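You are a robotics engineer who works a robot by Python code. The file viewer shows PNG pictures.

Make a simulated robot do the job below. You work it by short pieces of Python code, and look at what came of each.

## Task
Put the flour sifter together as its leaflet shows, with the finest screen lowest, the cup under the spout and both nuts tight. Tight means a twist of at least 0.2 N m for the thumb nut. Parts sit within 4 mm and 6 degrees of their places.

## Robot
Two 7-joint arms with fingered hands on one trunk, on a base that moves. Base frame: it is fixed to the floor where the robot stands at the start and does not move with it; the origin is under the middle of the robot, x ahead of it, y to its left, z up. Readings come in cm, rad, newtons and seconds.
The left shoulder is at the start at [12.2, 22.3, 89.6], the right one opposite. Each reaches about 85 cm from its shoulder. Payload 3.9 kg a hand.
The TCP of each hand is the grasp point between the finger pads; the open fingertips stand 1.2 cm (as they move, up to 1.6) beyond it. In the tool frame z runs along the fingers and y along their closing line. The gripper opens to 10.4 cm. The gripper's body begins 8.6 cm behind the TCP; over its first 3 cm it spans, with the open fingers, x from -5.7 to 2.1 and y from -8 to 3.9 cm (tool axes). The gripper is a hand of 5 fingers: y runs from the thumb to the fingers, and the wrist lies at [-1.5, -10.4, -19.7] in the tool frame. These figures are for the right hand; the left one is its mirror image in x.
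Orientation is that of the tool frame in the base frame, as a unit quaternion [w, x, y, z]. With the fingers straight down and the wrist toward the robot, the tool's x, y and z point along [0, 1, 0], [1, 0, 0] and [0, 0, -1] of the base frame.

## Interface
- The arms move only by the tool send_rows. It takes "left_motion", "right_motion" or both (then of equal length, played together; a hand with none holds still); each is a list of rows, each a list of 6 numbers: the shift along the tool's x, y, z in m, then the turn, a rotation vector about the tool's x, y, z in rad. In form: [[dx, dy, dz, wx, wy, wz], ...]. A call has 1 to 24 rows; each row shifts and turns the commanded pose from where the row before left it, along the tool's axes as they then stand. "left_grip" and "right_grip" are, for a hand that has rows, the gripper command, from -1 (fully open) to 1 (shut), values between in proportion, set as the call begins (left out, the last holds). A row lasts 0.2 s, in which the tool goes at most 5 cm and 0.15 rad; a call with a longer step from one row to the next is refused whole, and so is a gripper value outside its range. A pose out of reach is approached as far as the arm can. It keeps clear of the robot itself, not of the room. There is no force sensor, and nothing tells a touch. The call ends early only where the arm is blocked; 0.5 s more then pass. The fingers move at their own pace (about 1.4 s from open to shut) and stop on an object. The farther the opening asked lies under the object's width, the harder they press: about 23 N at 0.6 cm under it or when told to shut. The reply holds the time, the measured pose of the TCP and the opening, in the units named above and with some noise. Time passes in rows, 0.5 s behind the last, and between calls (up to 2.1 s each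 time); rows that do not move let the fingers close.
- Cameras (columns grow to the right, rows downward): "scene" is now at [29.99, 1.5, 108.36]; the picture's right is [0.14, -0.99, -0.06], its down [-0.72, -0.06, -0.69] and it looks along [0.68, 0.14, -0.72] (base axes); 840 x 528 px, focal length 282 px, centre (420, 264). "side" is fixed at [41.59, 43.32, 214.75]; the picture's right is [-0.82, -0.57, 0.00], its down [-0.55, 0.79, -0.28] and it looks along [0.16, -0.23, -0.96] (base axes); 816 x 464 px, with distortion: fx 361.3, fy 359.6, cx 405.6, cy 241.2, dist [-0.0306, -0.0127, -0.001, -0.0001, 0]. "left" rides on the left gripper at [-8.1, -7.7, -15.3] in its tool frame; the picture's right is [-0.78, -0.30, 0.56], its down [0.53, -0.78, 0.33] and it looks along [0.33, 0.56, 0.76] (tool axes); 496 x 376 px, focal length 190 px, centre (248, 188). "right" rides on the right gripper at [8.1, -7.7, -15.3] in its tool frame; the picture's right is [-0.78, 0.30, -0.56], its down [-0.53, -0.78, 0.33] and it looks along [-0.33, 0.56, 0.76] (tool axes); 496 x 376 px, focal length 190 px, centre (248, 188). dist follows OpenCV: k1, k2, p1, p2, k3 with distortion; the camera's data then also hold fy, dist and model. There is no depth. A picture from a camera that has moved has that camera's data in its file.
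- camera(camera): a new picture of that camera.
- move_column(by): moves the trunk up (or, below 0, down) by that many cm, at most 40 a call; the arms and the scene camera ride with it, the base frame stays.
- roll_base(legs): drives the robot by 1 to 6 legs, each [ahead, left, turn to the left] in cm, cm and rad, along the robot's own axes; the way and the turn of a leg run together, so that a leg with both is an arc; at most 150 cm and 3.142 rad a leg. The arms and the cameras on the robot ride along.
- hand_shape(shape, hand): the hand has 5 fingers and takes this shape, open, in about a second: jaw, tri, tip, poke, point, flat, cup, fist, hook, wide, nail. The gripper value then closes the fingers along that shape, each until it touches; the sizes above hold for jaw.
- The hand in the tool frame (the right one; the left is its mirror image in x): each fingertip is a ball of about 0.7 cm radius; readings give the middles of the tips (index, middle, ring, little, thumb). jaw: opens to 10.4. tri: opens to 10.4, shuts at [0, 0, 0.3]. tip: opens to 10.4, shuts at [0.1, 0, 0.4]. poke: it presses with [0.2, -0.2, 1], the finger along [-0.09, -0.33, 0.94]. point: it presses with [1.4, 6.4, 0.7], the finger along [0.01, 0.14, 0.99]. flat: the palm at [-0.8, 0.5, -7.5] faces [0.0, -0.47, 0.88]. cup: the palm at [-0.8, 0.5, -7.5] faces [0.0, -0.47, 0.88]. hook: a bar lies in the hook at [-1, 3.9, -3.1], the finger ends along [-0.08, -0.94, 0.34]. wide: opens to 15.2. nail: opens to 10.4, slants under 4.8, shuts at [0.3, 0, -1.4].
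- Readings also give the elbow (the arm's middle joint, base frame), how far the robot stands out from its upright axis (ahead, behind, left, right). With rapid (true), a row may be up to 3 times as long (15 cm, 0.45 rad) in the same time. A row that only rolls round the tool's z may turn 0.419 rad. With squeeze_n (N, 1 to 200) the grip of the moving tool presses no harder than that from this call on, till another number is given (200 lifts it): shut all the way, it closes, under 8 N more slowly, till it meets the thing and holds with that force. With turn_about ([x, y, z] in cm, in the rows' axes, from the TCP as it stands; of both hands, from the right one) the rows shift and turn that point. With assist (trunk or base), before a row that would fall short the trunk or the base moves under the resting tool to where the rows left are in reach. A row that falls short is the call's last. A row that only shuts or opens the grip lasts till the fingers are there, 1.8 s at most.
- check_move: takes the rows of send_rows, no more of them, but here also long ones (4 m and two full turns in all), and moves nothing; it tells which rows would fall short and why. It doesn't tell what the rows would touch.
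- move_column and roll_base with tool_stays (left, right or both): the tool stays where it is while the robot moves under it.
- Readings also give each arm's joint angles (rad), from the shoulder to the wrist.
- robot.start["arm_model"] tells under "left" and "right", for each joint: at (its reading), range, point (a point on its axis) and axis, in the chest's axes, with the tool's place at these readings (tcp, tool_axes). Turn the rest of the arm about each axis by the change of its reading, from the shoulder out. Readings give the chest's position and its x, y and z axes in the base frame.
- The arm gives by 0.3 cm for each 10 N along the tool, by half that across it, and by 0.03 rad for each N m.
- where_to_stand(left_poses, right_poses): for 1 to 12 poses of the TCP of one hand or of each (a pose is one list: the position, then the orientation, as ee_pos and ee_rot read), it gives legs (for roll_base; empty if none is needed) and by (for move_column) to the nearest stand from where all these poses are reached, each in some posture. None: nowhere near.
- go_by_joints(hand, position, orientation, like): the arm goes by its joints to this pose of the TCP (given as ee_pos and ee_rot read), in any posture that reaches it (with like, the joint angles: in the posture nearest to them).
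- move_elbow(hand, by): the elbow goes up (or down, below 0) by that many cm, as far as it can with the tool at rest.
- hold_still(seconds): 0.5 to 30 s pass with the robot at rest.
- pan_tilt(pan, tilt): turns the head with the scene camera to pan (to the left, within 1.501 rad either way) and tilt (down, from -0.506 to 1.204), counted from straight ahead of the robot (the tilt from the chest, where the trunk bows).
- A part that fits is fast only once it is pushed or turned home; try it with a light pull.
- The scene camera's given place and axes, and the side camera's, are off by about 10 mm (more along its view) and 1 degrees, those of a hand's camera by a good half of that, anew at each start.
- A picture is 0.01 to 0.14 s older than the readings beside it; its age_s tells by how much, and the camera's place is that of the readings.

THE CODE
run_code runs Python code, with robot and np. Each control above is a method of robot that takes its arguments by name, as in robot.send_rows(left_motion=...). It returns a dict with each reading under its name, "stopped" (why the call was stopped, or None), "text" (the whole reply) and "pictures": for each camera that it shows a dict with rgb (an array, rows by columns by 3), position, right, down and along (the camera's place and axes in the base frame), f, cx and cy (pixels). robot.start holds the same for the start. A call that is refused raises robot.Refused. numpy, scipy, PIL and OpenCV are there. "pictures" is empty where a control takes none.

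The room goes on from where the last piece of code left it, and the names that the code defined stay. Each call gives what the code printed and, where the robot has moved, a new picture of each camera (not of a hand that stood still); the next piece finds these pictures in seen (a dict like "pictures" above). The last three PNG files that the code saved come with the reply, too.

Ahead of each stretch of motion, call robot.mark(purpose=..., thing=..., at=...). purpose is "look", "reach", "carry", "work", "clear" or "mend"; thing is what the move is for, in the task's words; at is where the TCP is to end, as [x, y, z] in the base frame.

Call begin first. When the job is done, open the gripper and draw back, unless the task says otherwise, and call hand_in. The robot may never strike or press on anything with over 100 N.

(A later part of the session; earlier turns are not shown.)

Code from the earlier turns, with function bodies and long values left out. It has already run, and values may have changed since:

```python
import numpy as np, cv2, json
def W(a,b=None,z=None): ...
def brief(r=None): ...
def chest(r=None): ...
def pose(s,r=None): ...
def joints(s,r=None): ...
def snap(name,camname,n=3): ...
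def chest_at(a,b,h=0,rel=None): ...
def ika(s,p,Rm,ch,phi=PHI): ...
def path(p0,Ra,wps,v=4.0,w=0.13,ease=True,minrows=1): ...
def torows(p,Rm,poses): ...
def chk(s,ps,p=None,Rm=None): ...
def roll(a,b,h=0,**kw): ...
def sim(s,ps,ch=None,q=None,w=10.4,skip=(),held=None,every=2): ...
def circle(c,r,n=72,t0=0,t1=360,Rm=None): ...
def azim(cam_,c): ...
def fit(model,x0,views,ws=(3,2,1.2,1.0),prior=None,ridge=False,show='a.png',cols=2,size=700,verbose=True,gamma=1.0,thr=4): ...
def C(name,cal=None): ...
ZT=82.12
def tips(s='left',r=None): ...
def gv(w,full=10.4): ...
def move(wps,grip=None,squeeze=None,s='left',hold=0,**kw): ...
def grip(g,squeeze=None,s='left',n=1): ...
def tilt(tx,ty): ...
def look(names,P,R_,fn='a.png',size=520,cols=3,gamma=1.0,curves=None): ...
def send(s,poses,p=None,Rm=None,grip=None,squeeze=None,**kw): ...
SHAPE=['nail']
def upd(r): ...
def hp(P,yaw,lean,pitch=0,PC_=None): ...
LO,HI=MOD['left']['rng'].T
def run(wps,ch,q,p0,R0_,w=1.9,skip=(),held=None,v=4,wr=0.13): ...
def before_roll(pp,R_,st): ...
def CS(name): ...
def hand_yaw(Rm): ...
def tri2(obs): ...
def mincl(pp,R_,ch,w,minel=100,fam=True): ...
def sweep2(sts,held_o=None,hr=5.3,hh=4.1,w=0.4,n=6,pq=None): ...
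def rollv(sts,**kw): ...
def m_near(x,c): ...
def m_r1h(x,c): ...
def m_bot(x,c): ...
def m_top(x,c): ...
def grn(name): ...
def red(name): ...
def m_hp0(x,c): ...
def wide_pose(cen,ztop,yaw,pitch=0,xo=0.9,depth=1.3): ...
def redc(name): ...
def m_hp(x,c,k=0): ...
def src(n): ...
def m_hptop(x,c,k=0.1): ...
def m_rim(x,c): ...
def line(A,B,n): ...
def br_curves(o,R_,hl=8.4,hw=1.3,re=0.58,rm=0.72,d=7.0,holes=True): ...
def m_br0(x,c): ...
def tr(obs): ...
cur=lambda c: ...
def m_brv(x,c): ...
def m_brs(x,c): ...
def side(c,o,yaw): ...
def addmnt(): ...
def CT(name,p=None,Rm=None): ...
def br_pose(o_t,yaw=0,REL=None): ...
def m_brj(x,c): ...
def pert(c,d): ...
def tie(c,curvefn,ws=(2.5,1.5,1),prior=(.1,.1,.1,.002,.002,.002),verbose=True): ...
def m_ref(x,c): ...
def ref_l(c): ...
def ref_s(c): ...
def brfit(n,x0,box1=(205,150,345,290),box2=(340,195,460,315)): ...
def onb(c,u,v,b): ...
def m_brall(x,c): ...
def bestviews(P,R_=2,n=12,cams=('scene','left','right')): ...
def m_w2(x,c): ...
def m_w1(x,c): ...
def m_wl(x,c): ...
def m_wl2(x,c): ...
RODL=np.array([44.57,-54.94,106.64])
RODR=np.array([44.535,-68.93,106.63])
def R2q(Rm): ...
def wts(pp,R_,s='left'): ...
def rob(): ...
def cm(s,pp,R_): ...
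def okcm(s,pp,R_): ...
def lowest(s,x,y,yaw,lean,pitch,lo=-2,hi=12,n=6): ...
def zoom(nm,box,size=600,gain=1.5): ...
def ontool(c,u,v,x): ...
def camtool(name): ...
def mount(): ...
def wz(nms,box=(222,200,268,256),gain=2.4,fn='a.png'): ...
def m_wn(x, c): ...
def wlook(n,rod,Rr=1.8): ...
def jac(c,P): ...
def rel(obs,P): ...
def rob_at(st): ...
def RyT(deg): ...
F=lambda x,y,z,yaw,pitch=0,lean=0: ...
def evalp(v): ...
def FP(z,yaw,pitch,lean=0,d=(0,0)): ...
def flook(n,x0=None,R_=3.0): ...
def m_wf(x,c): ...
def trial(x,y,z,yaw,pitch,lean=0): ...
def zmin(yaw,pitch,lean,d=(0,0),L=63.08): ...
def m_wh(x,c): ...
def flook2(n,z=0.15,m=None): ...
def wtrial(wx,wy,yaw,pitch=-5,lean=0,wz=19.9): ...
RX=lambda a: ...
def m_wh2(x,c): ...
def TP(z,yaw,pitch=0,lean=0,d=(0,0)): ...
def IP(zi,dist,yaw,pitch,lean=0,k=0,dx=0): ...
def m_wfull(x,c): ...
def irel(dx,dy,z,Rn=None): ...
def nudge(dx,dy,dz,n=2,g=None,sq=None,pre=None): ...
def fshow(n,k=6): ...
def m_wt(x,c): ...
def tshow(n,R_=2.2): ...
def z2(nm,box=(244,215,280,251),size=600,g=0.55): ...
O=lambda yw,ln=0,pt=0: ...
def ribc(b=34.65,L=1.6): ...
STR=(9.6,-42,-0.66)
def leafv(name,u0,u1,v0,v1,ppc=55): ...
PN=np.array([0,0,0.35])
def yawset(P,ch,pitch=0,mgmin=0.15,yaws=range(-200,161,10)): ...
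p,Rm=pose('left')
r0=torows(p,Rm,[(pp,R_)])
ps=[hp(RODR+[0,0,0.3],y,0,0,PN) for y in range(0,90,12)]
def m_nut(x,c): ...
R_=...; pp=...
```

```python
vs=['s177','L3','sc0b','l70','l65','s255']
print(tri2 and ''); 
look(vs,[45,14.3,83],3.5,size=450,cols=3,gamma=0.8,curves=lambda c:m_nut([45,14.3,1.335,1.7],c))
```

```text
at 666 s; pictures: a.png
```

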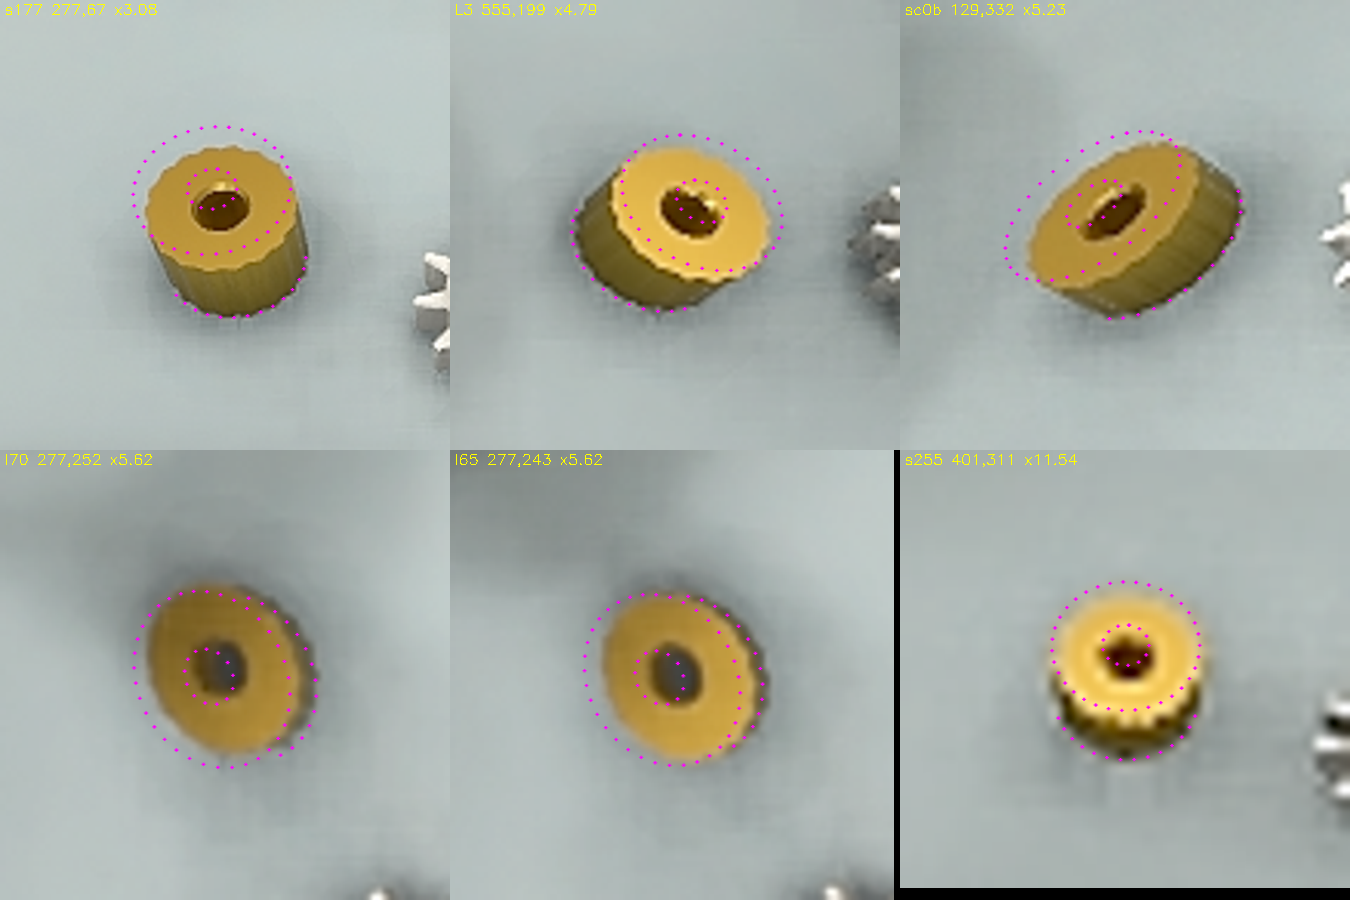

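```python
def m_nut(x,c):
    o=np.array([x[0],x[1],ZT+x[3]]); R=x[2]; az=azim(c,o)
    return [circle(o,R,36),circle([x[0],x[1],ZT],R,14,az-70,az+70)]
for v in ('s177','L3','sc0b','s255'): xn=fit(m_nut,[45,14.3,1.3,1.3],[v],ws=(4,3,2,1.2),prior=[.5,.5,.2,.4],show=None,thr=2)
xn=fit(m_nut,[45,14.3,1.3,1.3],['s177','L3','sc0b','s255'],ws=(4,3,2,1.2),prior=[.5,.5,.2,.4],show=None,thr=2)
NUT1=np.array([xn[0],xn[1],ZT]); NR,NH=xn[2],xn[3]
p,Rm=pose('left')
for ye in (150,165):
  wps=[([47,-55,113],O(20)),([50,-20,108],O(90)),([46,8,94],O(ye-8)),hp(NUT1+[0,0,4],ye,0,0,PN)]
  qe,pe,s=run(wps,chest(),joints('left'),p,Rm,w=4.0,v=4.5,wr=0.14); print(s)
  ps=path(p,Rm,wps,v=4.5,w=0.14); print(len(ps),chk('left',ps))
  wb=[([46,8,95],O(ye-10)),([49,-20,109],O(ye-25)),([47,-58,113],O(ye-40)),hp(RODR+[0,0,3.5],ye-40,0,0,PN)]
  print(run(wb,chest(),qe,*pe,w=2.5,v=4.5,wr=0.14)[2])
sim('left',ps,w=4.0,every=2)
```

```text
fit [44.991 14.232  1.31   1.299] +- [0.013 0.009 0.006 0.017] res ['0.23/50']
fit [45.006 14.243  1.319  1.266] +- [0.011 0.014 0.007 0.021] res ['0.15/50']
fit [45.009 14.256  1.318  1.273] +- [0.013 0.016 0.007 0.019] res ['0.14/50']
fit [45.228 14.32   0.92   0.016] +- [0.044 0.027 0.02  0.082] res ['0.26/48']
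fit [45.004 14.248  1.316  1.277] +- [0.005 0.004 0.003 0.006] res ['0.29/50', '0.13/50', '0.16/50', '0.09/50']
n22 err1.596 mg0.00(j1) q6 1.83..2.01 dq0.66 cl 3.7 ring-shaft qend [ 2.97  1.66 -2.57  2.51 -1.37  2.01  1.37] el [ 47.  -1. 113.]
22 left hand would fall short: row 10, 11, 12, 13, 14, 15, 16, 17, 18, 19, 20, 21, 22 (row 10: joint 1, 6 at its end (1 is at the shoulder); short by 1.4 cm and 0.052 rad; another posture of the arm reaches the last pose; with assist the robot looks for a place from which the rows are in reach)
n22 err1.522 mg0.00(j1) q6 1.91..2.01 dq0.52 cl 2.9 index-rodR qend [ 2.31 -0.29 -2.57  0.88 -0.22  2.01  0.1 ] el [ 38. -49. 134.]
n24 err1.338 mg0.00(j1) q6 1.83..2.01 dq1.77 cl 3.7 thumb-shaft qend [ 1.62  2.29 -1.86  1.57 -1.76  1.9  -0.3 ] el [ 26.   7. 115.]
24 left hand would fall short: row 10, 11, 12, 13, 14, 15, 16, 17, 18, 19, 20, 21, 22, 23 (row 10: joint 1, 6 at its end (1 is at the shoulder); short by 0.8 cm and 0.017 rad; another posture of the arm reaches the last pose; with assist the robot looks for a place from which the rows are in reach)
n22 err0.548 mg0.00(j1) q6 1.82..2.01 dq0.35 cl 2.9 index-rodR qend [-1.15  2.57  1.58  1.57 -0.76  2.01  0.89] el [ 56. -30. 126.]
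0 [ 45. -65. 111.] [ 2.22  0.23 -1.73  1.78 -1.53  1.83 -0.98]  el [ 50. -38. 133.] 3.7 ring-shaft
2 [ 47. -57. 113.] [ 2.3   0.41 -1.73  1.95 -1.39  1.95 -0.78]  el [ 51. -32. 134.] 5.5 thumb-rodL
4 [ 48. -49. 113.] [ 2.4   0.58 -1.81  2.1  -1.24  2.01 -0.56]  el [ 51. -26. 135.] 6.4 thumb-rodL
6 [ 49. -41. 112.] [ 2.57  0.75 -2.    2.23 -1.12  2.01 -0.4 ]  el [ 50. -19. 135.] 12.0 thumb-rodL
8 [ 49. -33. 111.] [ 2.82  0.9  -2.31  2.33 -1.07  2.   -0.3 ]  el [ 48. -12. 135.] 12.8 index-grodR
9 [ 50. -29. 110.] [ 2.97  0.96 -2.51  2.36 -1.08  2.01 -0.26] ERR0.010 el [ 46.  -9. 134.] 13.1 index-grodR
10 [ 50. -26. 109.] [ 2.97  1.   -2.57  2.4  -1.06  2.01 -0.12] ERR0.096 el [ 46.  -8. 133.] 10.8 index-grodL
11 [ 50. -22. 108.] [ 2.97  1.03 -2.57  2.45 -1.    2.01  0.08] ERR0.203 el [ 47.  -8. 132.] 9.1 index-grodL
12 [ 50. -18. 108.] [ 2.97  1.07 -2.57  2.51 -0.94  2.01  0.27] ERR0.304 el [ 47.  -7. 131.] 8.7 index-grodL
13 [ 50. -15. 107.] [ 2.97  1.12 -2.57  2.51 -0.89  2.01  0.46] ERR0.406 el [ 47.  -6. 130.] 7.6 thumb-grodL
14 [ 49. -11. 105.] [ 2.97  1.19 -2.57  2.51 -0.84  2.01  0.65] ERR0.509 el [ 47.  -5. 128.] 7.5 thumb-grodL
15 [ 49.  -8. 104.] [ 2.97  1.19 -2.57  2.51 -0.77  2.01  0.73] ERR0.600 el [ 47.  -5. 128.] 8.8 thumb-grodL
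16 [ 48.  -5. 102.] [ 2.97  1.25 -2.57  2.51 -0.73  2.01  0.89] ERR0.699 el [ 48.  -4. 126.] 11.1 thumb-grodL
17 [ 48.  -2. 101.] [ 2.97  1.31 -2.57  2.51 -0.7   2.01  1.05] ERR0.798 el [ 48.  -3. 124.] 13.4 wrist-grodL
18 [47.  1. 99.] [ 2.97  1.39 -2.57  2.51 -0.68  2.01  1.2 ] ERR0.899 el [ 48.  -3. 122.] 12.9 cam-leafA
19 [47.  4. 97.] [ 2.97  1.46 -2.57  2.51 -0.68  2.01  1.35] ERR1.001 el [ 48.  -2. 120.] 10.2 cam-leafA
20 [46.  7. 94.] [ 2.97  1.6  -2.57  2.51 -1.14  2.01  1.4 ] ERR1.218 el [ 47.  -1. 115.] 9.0 cam-leafA
21 [46. 10. 92.] [ 2.97  1.66 -2.57  2.51 -1.2   2.01  1.49] ERR1.338 el [ 47.  -1. 113.] 8.3 cam-leafA
22 [45. 13. 88.] [ 1.6   2.3  -1.81  1.64 -1.75  1.94 -0.28]  el [ 25.   7. 115.] 7.3 cam-leafA
23 [45. 14. 86.] [ 1.62  2.29 -1.86  1.57 -1.76  1.9  -0.3 ]  el [ 26.   7. 115.] 6.3 fore-leafA
at 666 s; pictures: scene, side
```

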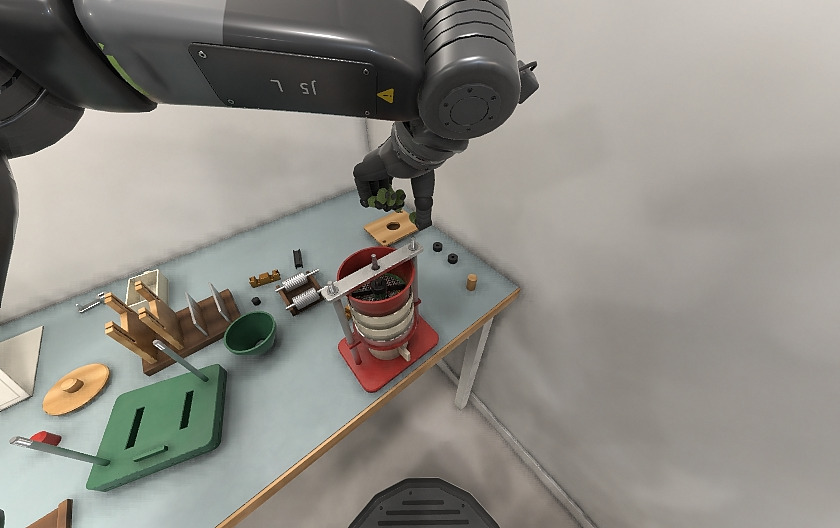

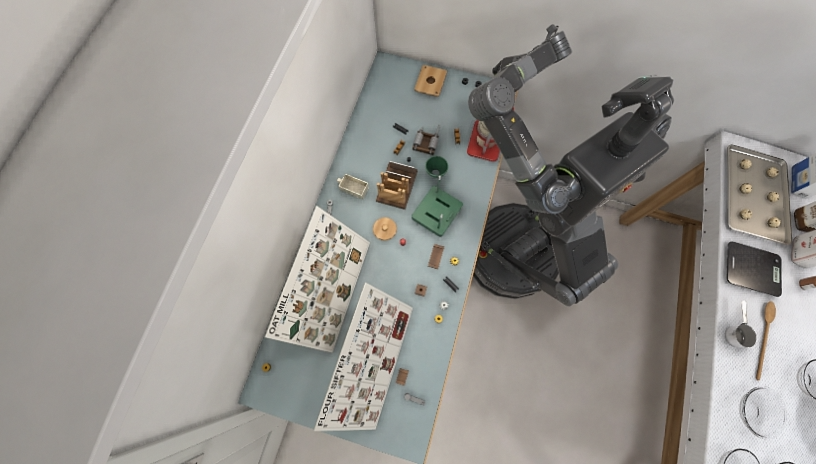

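```python
c=C('s177'); look(['s177','L3'],[45,12,83],5,size=600,cols=2,gamma=0.8,curves=lambda c:[circle([45,9.3,82.8],1.7,24),circle(NUT1+[0,0,NH],NR,24)])
p,Rm=pose('left'); c0=chest()
for st in ((10,-28,0.5),(10,-28,0.25),(10,-24,0.25),(8,-20,0.1),(6,-24,0.3),(6,-30,0.45),(4,-15,0.0)):
    c1=chest_at(*st); D=c1[1]@c0[1].T; p1=c1[0]+D@(p-c0[0]); R1=D@Rm
    for ye in (10,):
        wps=[(p1*0.35+0.65*(NUT1+[0,0,20]),O(ye+0.3*(hand_yaw(R1)-ye))),hp(NUT1+[0,0,6],ye,0,0,PN),hp(NUT1+[0,0,1],ye,0,0,PN)]
        print(st,p1.round(0),round(hand_yaw(R1)),run(wps,c1,joints('left'),p1,R1,w=4.0)[2])
```

```text
(10, -28, 0.5) [ 47.  -5. 110.] 67 n13 err0.000 mg0.25(j6) q6 0.72..1.76 dq0.16 cl 5.8 index-leafA qend [ 1.63  0.89 -1.98  1.84 -2.25  0.72 -2.16] el [  9.  25. 115.]
(10, -28, 0.25) [ 52. -15. 110.] 53 n13 err0.000 mg0.24(j6) q6 0.76..1.77 dq0.16 cl 5.8 index-leafA qend [ 1.71  1.27 -2.1   2.04 -2.38  0.76 -2.04] el [ 10.  27. 115.]
(10, -24, 0.25) [ 52. -11. 110.] 53 n12 err0.000 mg0.24(j6) q6 0.85..1.76 dq0.16 cl 5.8 index-leafA qend [ 1.69  1.19 -2.09  2.12 -2.47  0.85 -1.88] el [ 12.  31. 115.]
(8, -20, 0.1) [ 51. -14. 110.] 45 n12 err0.000 mg0.18(j4) q6 0.96..1.77 dq0.16 cl 5.8 index-leafA qend [ 1.72  1.28 -2.15  2.23 -2.56  0.96 -1.71] el [ 16.  34. 115.]
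(6, -24, 0.3) [ 47.  -9. 110.] 56 n12 err0.000 mg0.25(j6) q6 0.82..1.76 dq0.16 cl 5.8 index-leafA qend [ 1.67  1.01 -2.03  1.95 -2.37  0.82 -1.93] el [ 11.  29. 115.]
(6, -30, 0.45) [ 44.  -9. 110.] 65 n13 err0.000 mg0.25(j6) q6 0.68..1.76 dq0.17 cl 5.8 index-leafA qend [ 1.63  0.88 -1.97  1.7  -2.15  0.68 -2.26] el [  8.  22. 115.]
(4, -15, 0.0) [ 48. -13. 110.] 39 n12 err0.000 mg0.19(j4) q6 1.06..1.77 dq0.15 cl 5.8 index-leafA qend [ 1.72  1.19 -2.16  2.22 -2.57  1.06 -1.56] el [ 20.  37. 116.]
at 666 s; pictures: a.png
```

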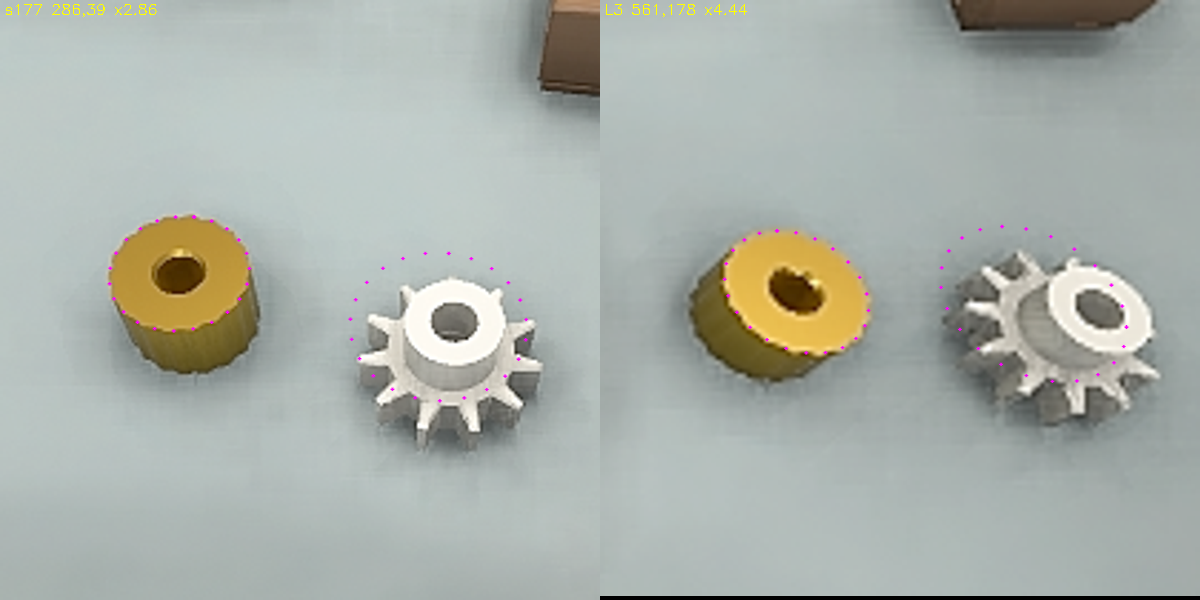

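```python
robot.mark(purpose='reach',thing='thumb nut',at=W(NUT1[0],NUT1[1],ZT+1.25).tolist())
STN=(10,-27,0.3); sweep2([STN],w=10.4,n=7)
r=upd(robot.hand_shape(shape='tri',hand='left')); SHAPE[0]='tri'
r=roll(*STN); brief()
p,Rm=pose('left'); wps=[(p*0.35+0.65*(NUT1+[0,0,20]),O(50)),(NUT1+[0,0,7.5],O(45)),(NUT1+[0,0,4.0],O(45))]
print(run(wps,chest(),joints('left'),p,Rm,w=8.0)[2])
r=move(wps,grip=gv(3.9),squeeze=12,v=4.0,hold=1); print(r['left_width'],r['left_fingertips'],joints('left').round(2))
snap('l267','left',8); c=CT('l267'); x=fit(lambda x,c:m_nut([x[0],x[1],NR,NH],c),NUT1[:2],[c],ws=(4,3,2,1.2),prior=[.5,.5],show=None,thr=2); print(x-NUT1[:2])
look([c],NUT1+[0,0,1.5],4.5,size=800,cols=1,gamma=0.8,curves=lambda c:m_nut([x[0],x[1],NR,NH],c))
```

```text
(11,-40,-0.52) leg 59 tcp [ 49. -59. 110.] 2.3 thumb-shaft
(11,-37,-0.35) leg 60 tcp [ 53. -50. 110.] 4.0 thumb-rodL
(12,-35,-0.19) leg 62 tcp [ 55. -41. 110.] 11.3 ring-grodR
(11,-32,-0.03) leg 65 tcp [ 55. -31. 110.] 11.5 index-grodR
(11,-29,0.14) leg 67 tcp [ 54. -21. 110.] 11.3 ring-grodL
(10,-27,0.30) leg 70 tcp [ 51. -12. 110.] 12.1 thumb-grodL
t 669.9 robot a,b [ 10.25  -26.603] h 0.627 trunk [-27.1, 12.0] out [50.0, 38.4, 31.8, 40.5] head [-0.002, 0.749]
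  left T [ 51.13  -11.985 110.24 ] w 9.66 tri q [2.196, 0.187, -1.735, 1.733, -1.562, 1.796, -1.026] elbowT [ 30.523   7.461 132.78 ]
  right T [ 14.889 -56.103  34.51 ] w 10.37 jaw q [-0.225, 0.372, -0.649, 0.733, 0.443, -0.469, 0.569] elbowT [ 15.676 -59.853  85.14 ]
n11 err0.000 mg0.23(j6) q6 1.25..1.78 dq0.14 cl 5.9 index-leafA qend [ 1.81  1.   -2.14  2.09 -2.38  1.25 -1.32] el [ 16.  26. 118.]
3.9 [[-0.92, 2.64, 0.39], [0.93, 2.64, 0.38], [2.53, -0.77, -5.48], [3.61, -0.81, -6.21], [-0.01, -2.8, 0.25]] [ 1.86  0.99 -2.18  2.1  -2.36  1.24 -1.3 ]
fit [44.987 14.151] +- [0.01 0.01] res ['0.17/50']
[-0.017 -0.097]
at 674 s; pictures: scene, right, left, side, a.png
```

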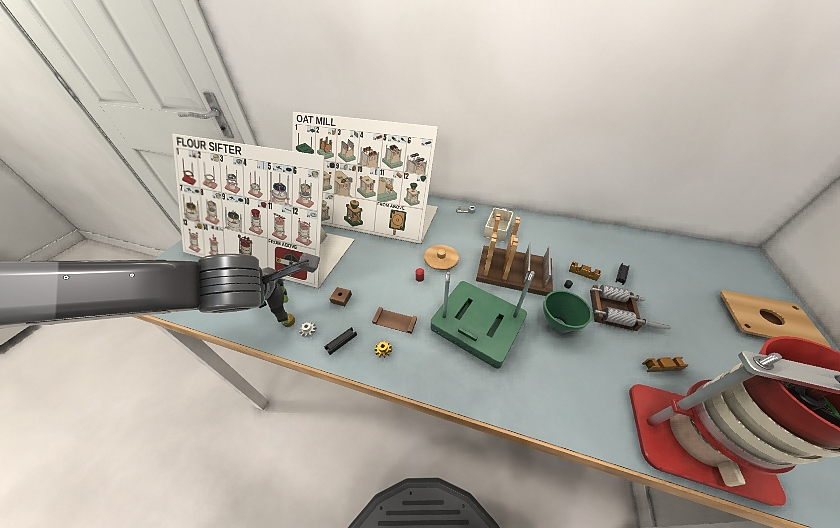

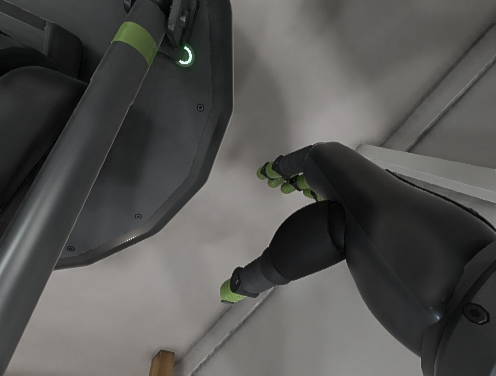

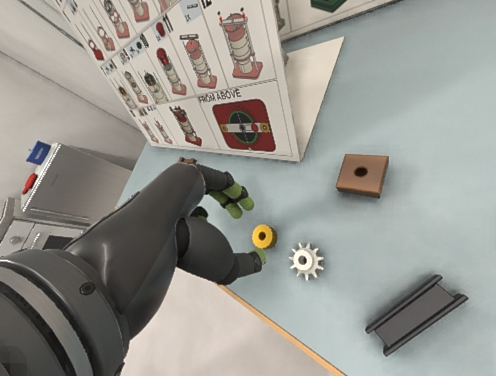

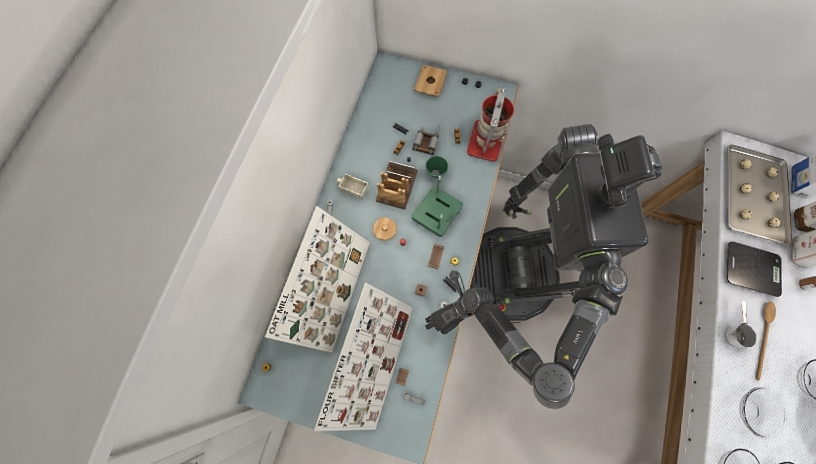

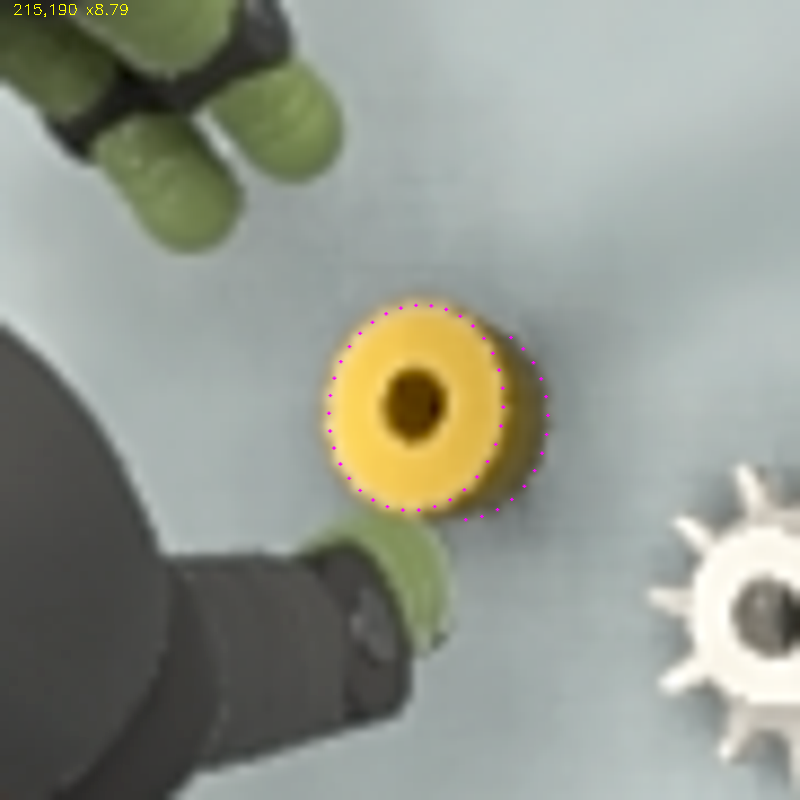

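```python
NUT1[:2]=[44.99,14.18]
r=move([hp(NUT1+[0,0,1.28],45,0,0,np.array([0,0.1,0]))],v=0.9,hold=1); print(pose('left')[0]-NUT1,r['left_fingertips'])
r=grip(1,squeeze=12); p,Rm=pose('left'); zg=p[2]
robot.mark(purpose='carry',thing='thumb nut',at=W(RODR[0],RODR[1],107.6).tolist())
r=move([(p+[0,0,2.5],Rm)],v=0.9,hold=1); print(r['left_width'],r['left_fingertips'],zg-ZT)
snap('l268','left',10); c=CT('l268'); p,Rm=pose('left')
def m_nh(x,c,arcs=((-180,180),)):
    # x: centre of the top face, tilts
    o=x[:3]; R_=tilt(x[3],x[4]); az=azim(c,o)
    return [circle(o,NR,40,0,360,R_),circle(o,0.46,14,0,360,R_),circle(o-R_[:,2]*NH,NR,14,az-60,az+60,R_)]
o=p+Rm@np.array([0,0.1,zg-ZT-NH])
look([c],o,3,size=900,cols=1,gamma=0.8,curves=lambda c:m_nh(np.r_[o,0,0],c)+[tips()[[0,1,4]]])
```

```text
[-0.052  0.154  1.11 ] [[-0.92, 2.64, 0.39], [0.93, 2.64, 0.38], [2.53, -0.77, -5.48], [3.61, -0.81, -6.21], [-0.01, -2.8, 0.25]]
width 2.45 [[-0.84, 1.86, 0.46], [0.9, 1.87, 0.39], [2.53, -0.77, -5.48], [3.61, -0.81, -6.21], [-0.04, -2.26, 0.44]]
1.85 [[-0.89, 1.5, 0.42], [0.87, 1.47, 0.27], [2.53, -0.63, -6.44], [3.59, -0.68, -6.88], [0.02, -1.83, 0.27]] 1.2299999999999898
at 677 s; pictures: scene, left, side, a.png
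```

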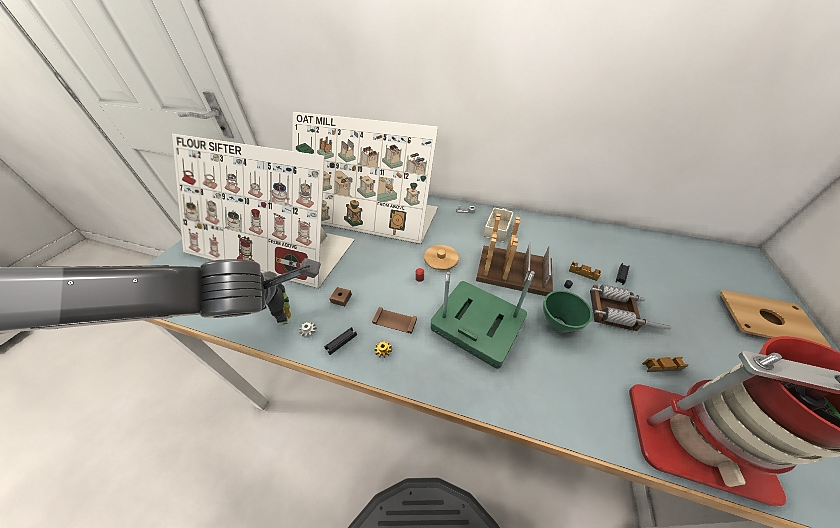

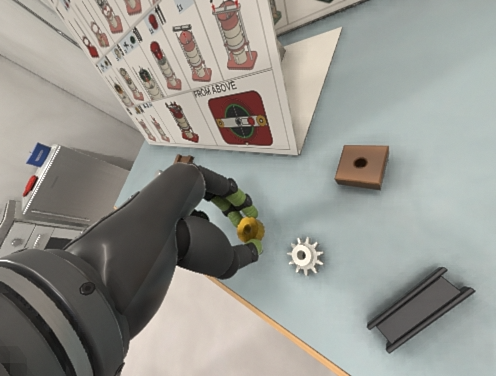

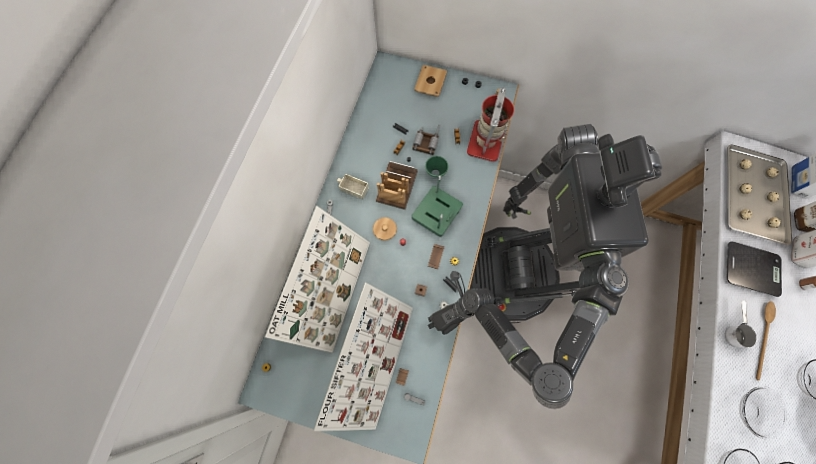

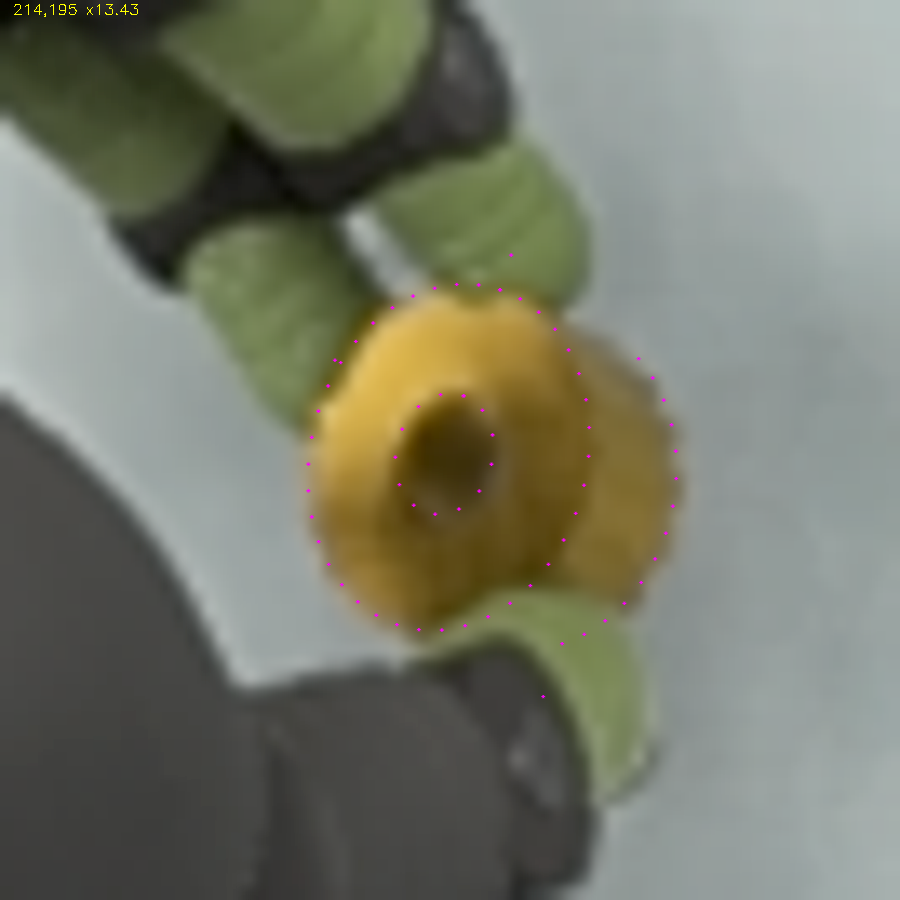

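```python
def m_nh(x,c):
    o=x[:3]; R_=tilt(x[3],x[4]); p_,Rm_=c['tool']; y=R_.T@Rm_[:,1]; a0=np.degrees(np.arctan2(y[1],y[0])); az=azim(c,o)
    return [circle(o,NR,30,a0-60,a0+165,R_),circle(o,NR,8,a0-140,a0-75,R_),circle(o,0.49,14,0,360,R_),circle(o-R_[:,2]*NH,NR,14,az-10,az+70,R_)]
c['tool']=(p,Rm)
xh=fit(m_nh,np.r_[o,0,0],[c],ws=(3,2,1.2),prior=[.3,.3,.1,5,5],show=None,thr=1.5); print(Rm.T@(xh[:3]-p),Rm.T@tilt(xh[3],xh[4])[:,2])
look([c],o,3,size=700,cols=1,gamma=0.8,curves=lambda c:m_nh(xh,c))
NB=np.array([0,0.1,1.23])  # centre of the nut's underside in the tool frame
for ye in (0,):
    ph,Rh=hp(RODR+[0.5,0.8,3.0],ye,0,0,NB); pb,Rb=before_roll(ph,Rh,STR); print(pb,hand_yaw(Rb))
    wps=[(NUT1+[1,-2,9],O(47)),([48,2,103],O(52)),(pb,Rb)]
    qe,pe,s=run(wps,chest(),joints('left'),p,Rm,w=2.5,v=3.5); print(s); ps=path(p,Rm,wps,v=3.5); print(len(ps),chk('left',ps))
    sweep2([STR],w=2.5,n=7,pq=(pb,Rb,qe))
```

```text
fit [44.951 14.494 85.703 -0.61   2.541] +- [0.011 0.045 0.063 0.897 1.168] res ['0.14/65']
[-0.012  0.046 -0.053] [-0.017  0.04  -0.999]
[ 51.874 -12.479 110.86 ] 55.23313145061134
n13 err0.000 mg0.20(j6) q6 1.28..1.80 dq0.10 cl 8.0 index-leafA qend [ 2.19  0.16 -1.72  1.68 -1.58  1.8  -1.07] el [ 31.   7. 133.]
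13 every row is in reach
(11,-29,0.14) leg 67 tcp [ 55. -22. 111.] 11.3 ring-grodL
(12,-32,-0.02) leg 65 tcp [ 56. -31. 111.] 11.1 index-grodR
(12,-34,-0.18) leg 62 tcp [ 55. -41. 111.] 12.7 ring-grodR
(11,-37,-0.34) leg 60 tcp [ 53. -51. 111.] 7.4 thumb-rodL
(11,-40,-0.50) leg 58 tcp [ 50. -60. 111.] 3.9 thumb-shaft
(10,-42,-0.66) leg 57 tcp [ 45. -68. 111.] 3.2 thumb-rodR
at 677 s; pictures: scene, side, a.png
```

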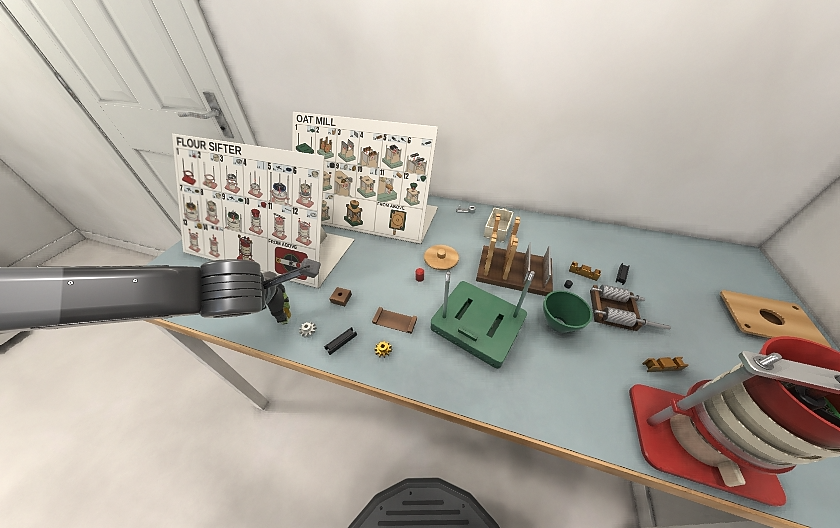

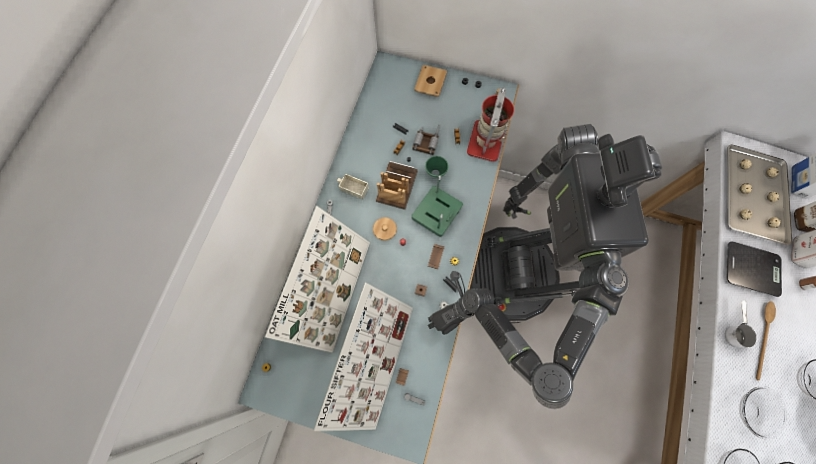

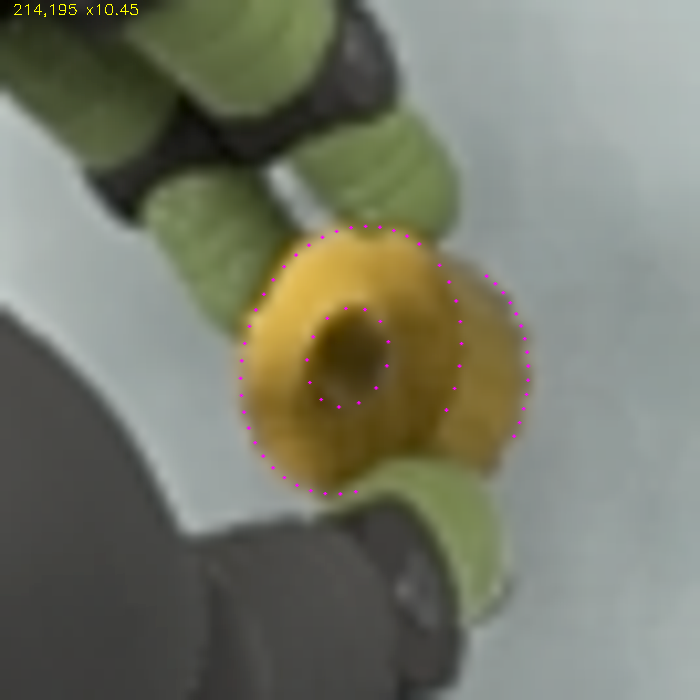

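```python
NB=np.array([0.01,0.02,1.23])
r=send('left',ps,p,Rm)
r=roll(*STR); brief()
p,Rm=pose('left'); wps=[hp(RODR+[0,0,2.2],45,0,0,NB),hp(RODR+[0,0,0.7],60,0,0,NB)]; ps=path(p,Rm,wps,v=0.8,w=0.13); print(chk('left',ps))
r=send('left',ps+[ps[-1]],p,Rm); print(joints('left').round(2),r['left_width'],r['left_fingertips'])
def nlook(n,rod,Rr=2.6,extra=None):
    snap('l%d'%n,'left',8); snap('s%d'%n,'scene',8); c=CT('l%d'%n); cs=CS('s%d'%n); p,Rm=pose('left'); c['tool']=cs['tool']=(p,Rm); o=p+Rm@NB; print('pred underside - rod top',(o-rod).round(2),'yaw',round(hand_yaw(Rm),1))
    def cv(cc):
        az=azim(cc,o); return [circle(o+[0,0,NH],NR,20),circle(o,NR,11,az-90,az+90),np.array([rod,rod]),circle(np.r_[rod[:2],104.97],0.8,12)]
    look([c,cs],(o+rod)/2,Rr,size=900,cols=2,gamma=0.75,curves=extra or cv); return c,cs,o
c,cs,o=nlook(269,RODR)
```

```text
t 683.0 robot a,b [  9.345 -42.541] h -0.321 trunk [-27.1, 12.0] out [48.7, 38.4, 31.0, 40.5] head [-0.002, 0.749]
  left T [ 45.231 -68.11  111.01 ] w 1.85 tri q [2.241, 0.155, -1.773, 1.698, -1.531, 1.752, -1.051] elbowT [ 48.106 -39.527 133.92 ]
  right T [-11.495 -63.507  34.42 ] w 10.37 jaw q [-0.227, 0.372, -0.648, 0.735, 0.442, -0.471, 0.571] elbowT [-14.266 -66.105  85.33 ]
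every row is in reach
[ 2.18 -0.13 -1.97  1.2  -1.07  2.01 -0.33] 1.91 [[-0.81, 1.51, 0.28], [0.85, 1.51, 0.28], [2.58, -0.38, -6.6], [3.7, -0.51, -7.11], [0.02, -1.83, 0.27]]
pred underside - rod top [0.08 0.13 0.62] yaw 60.0
at 686 s; pictures: scene, right, left, side, a.png
```

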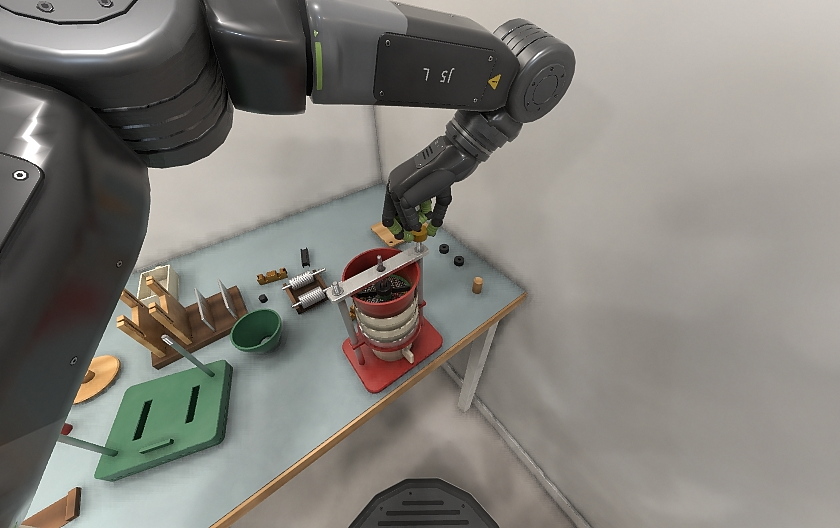

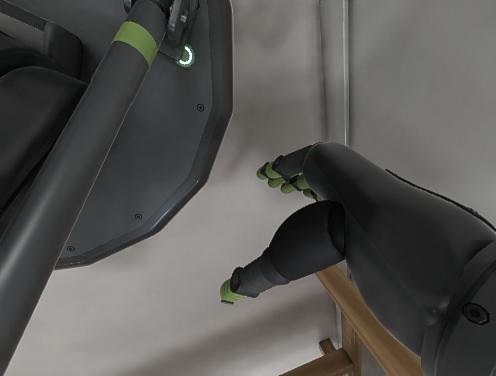

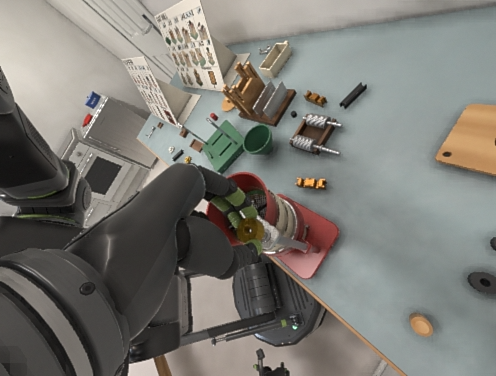

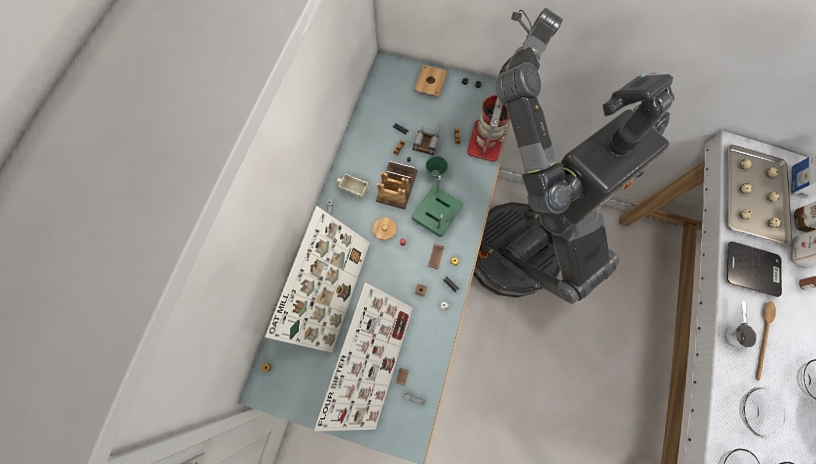

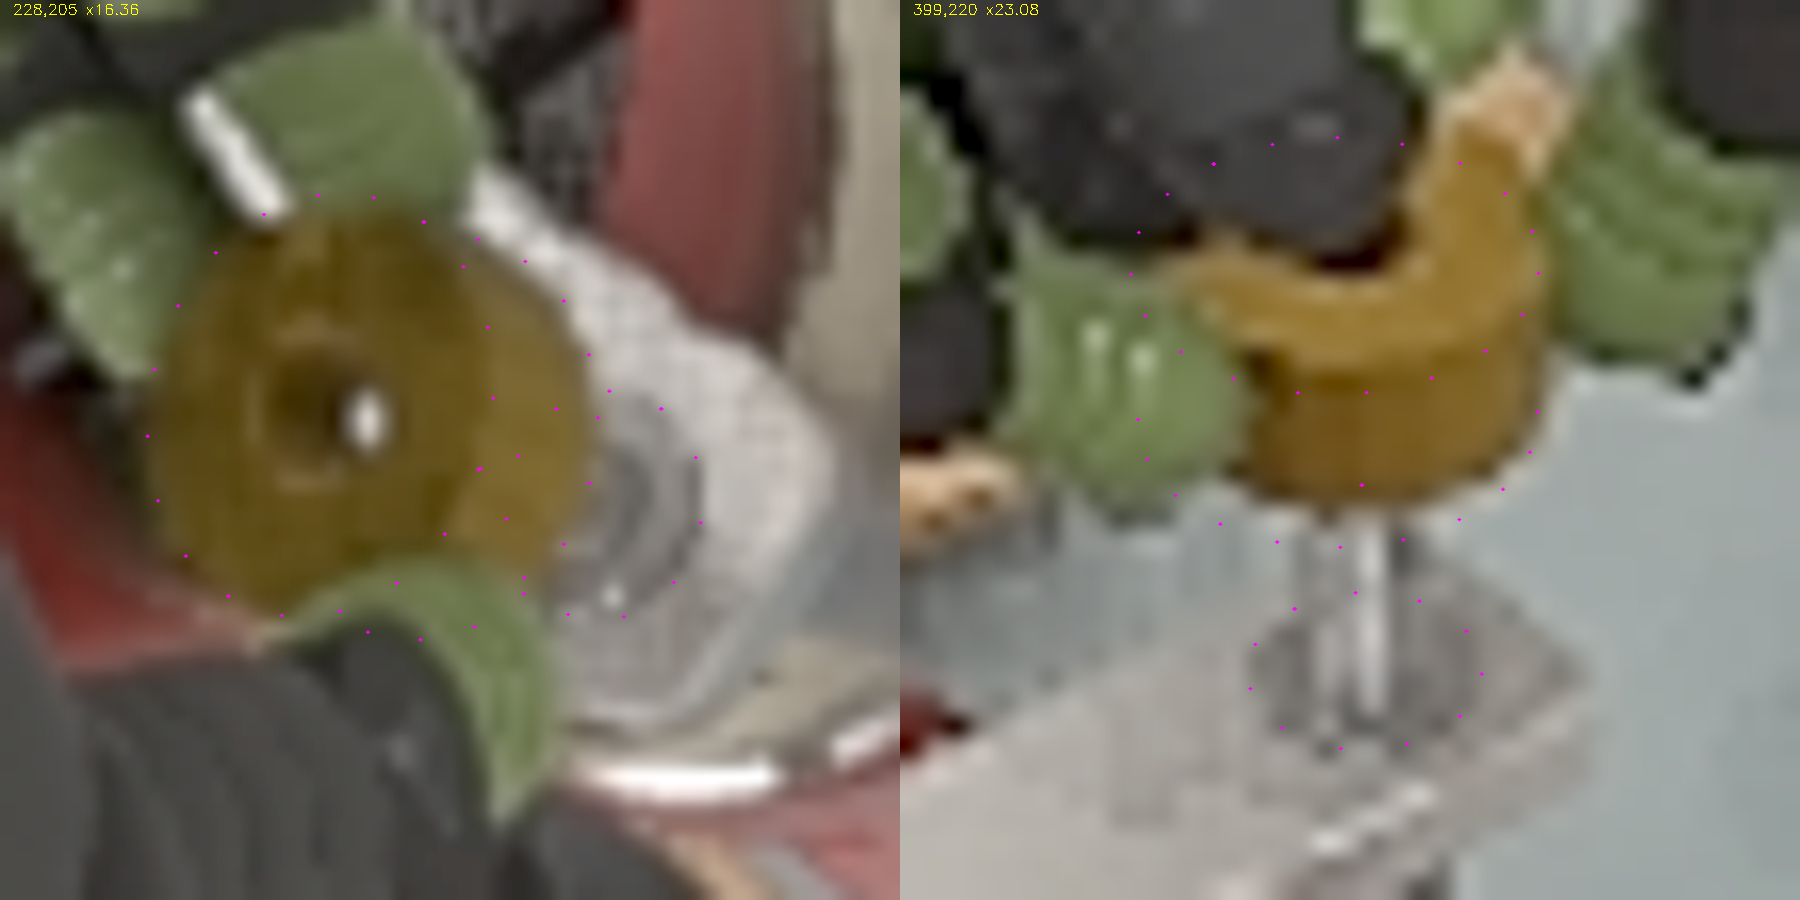

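```python
d,res,sd=rel([(c,(-0.55,0.0)),(cs,(0.55,-1.25))],o); print(d,res,sd); off=o+d-RODR; print(off)
p,Rm=pose('left'); r=move([(p+[-off[0],-off[1],-0.25],Rm),(p+[-off[0],-off[1],-off[2]-0.15],Rm)],v=0.25,hold=2)
print(r['left_width'],r['left_fingertips'],pose('left')[0]-p)
c,cs,o=nlook(270,RODR)
```

```text
[ 0.001 -0.084  0.211] [ 0.017  0.098 -0.137 -0.043] [0.029 0.033 0.044]
[0.077 0.048 0.831]
1.91 [[-0.81, 1.51, 0.28], [0.85, 1.51, 0.28], [2.58, -0.38, -6.6], [3.7, -0.51, -7.11], [0.02, -1.83, 0.27]] [-0.057 -0.044 -0.98 ]
pred underside - rod top [ 0.02  0.09 -0.36] yaw 60.0
at 687 s; pictures: scene, left, side, a.png
```

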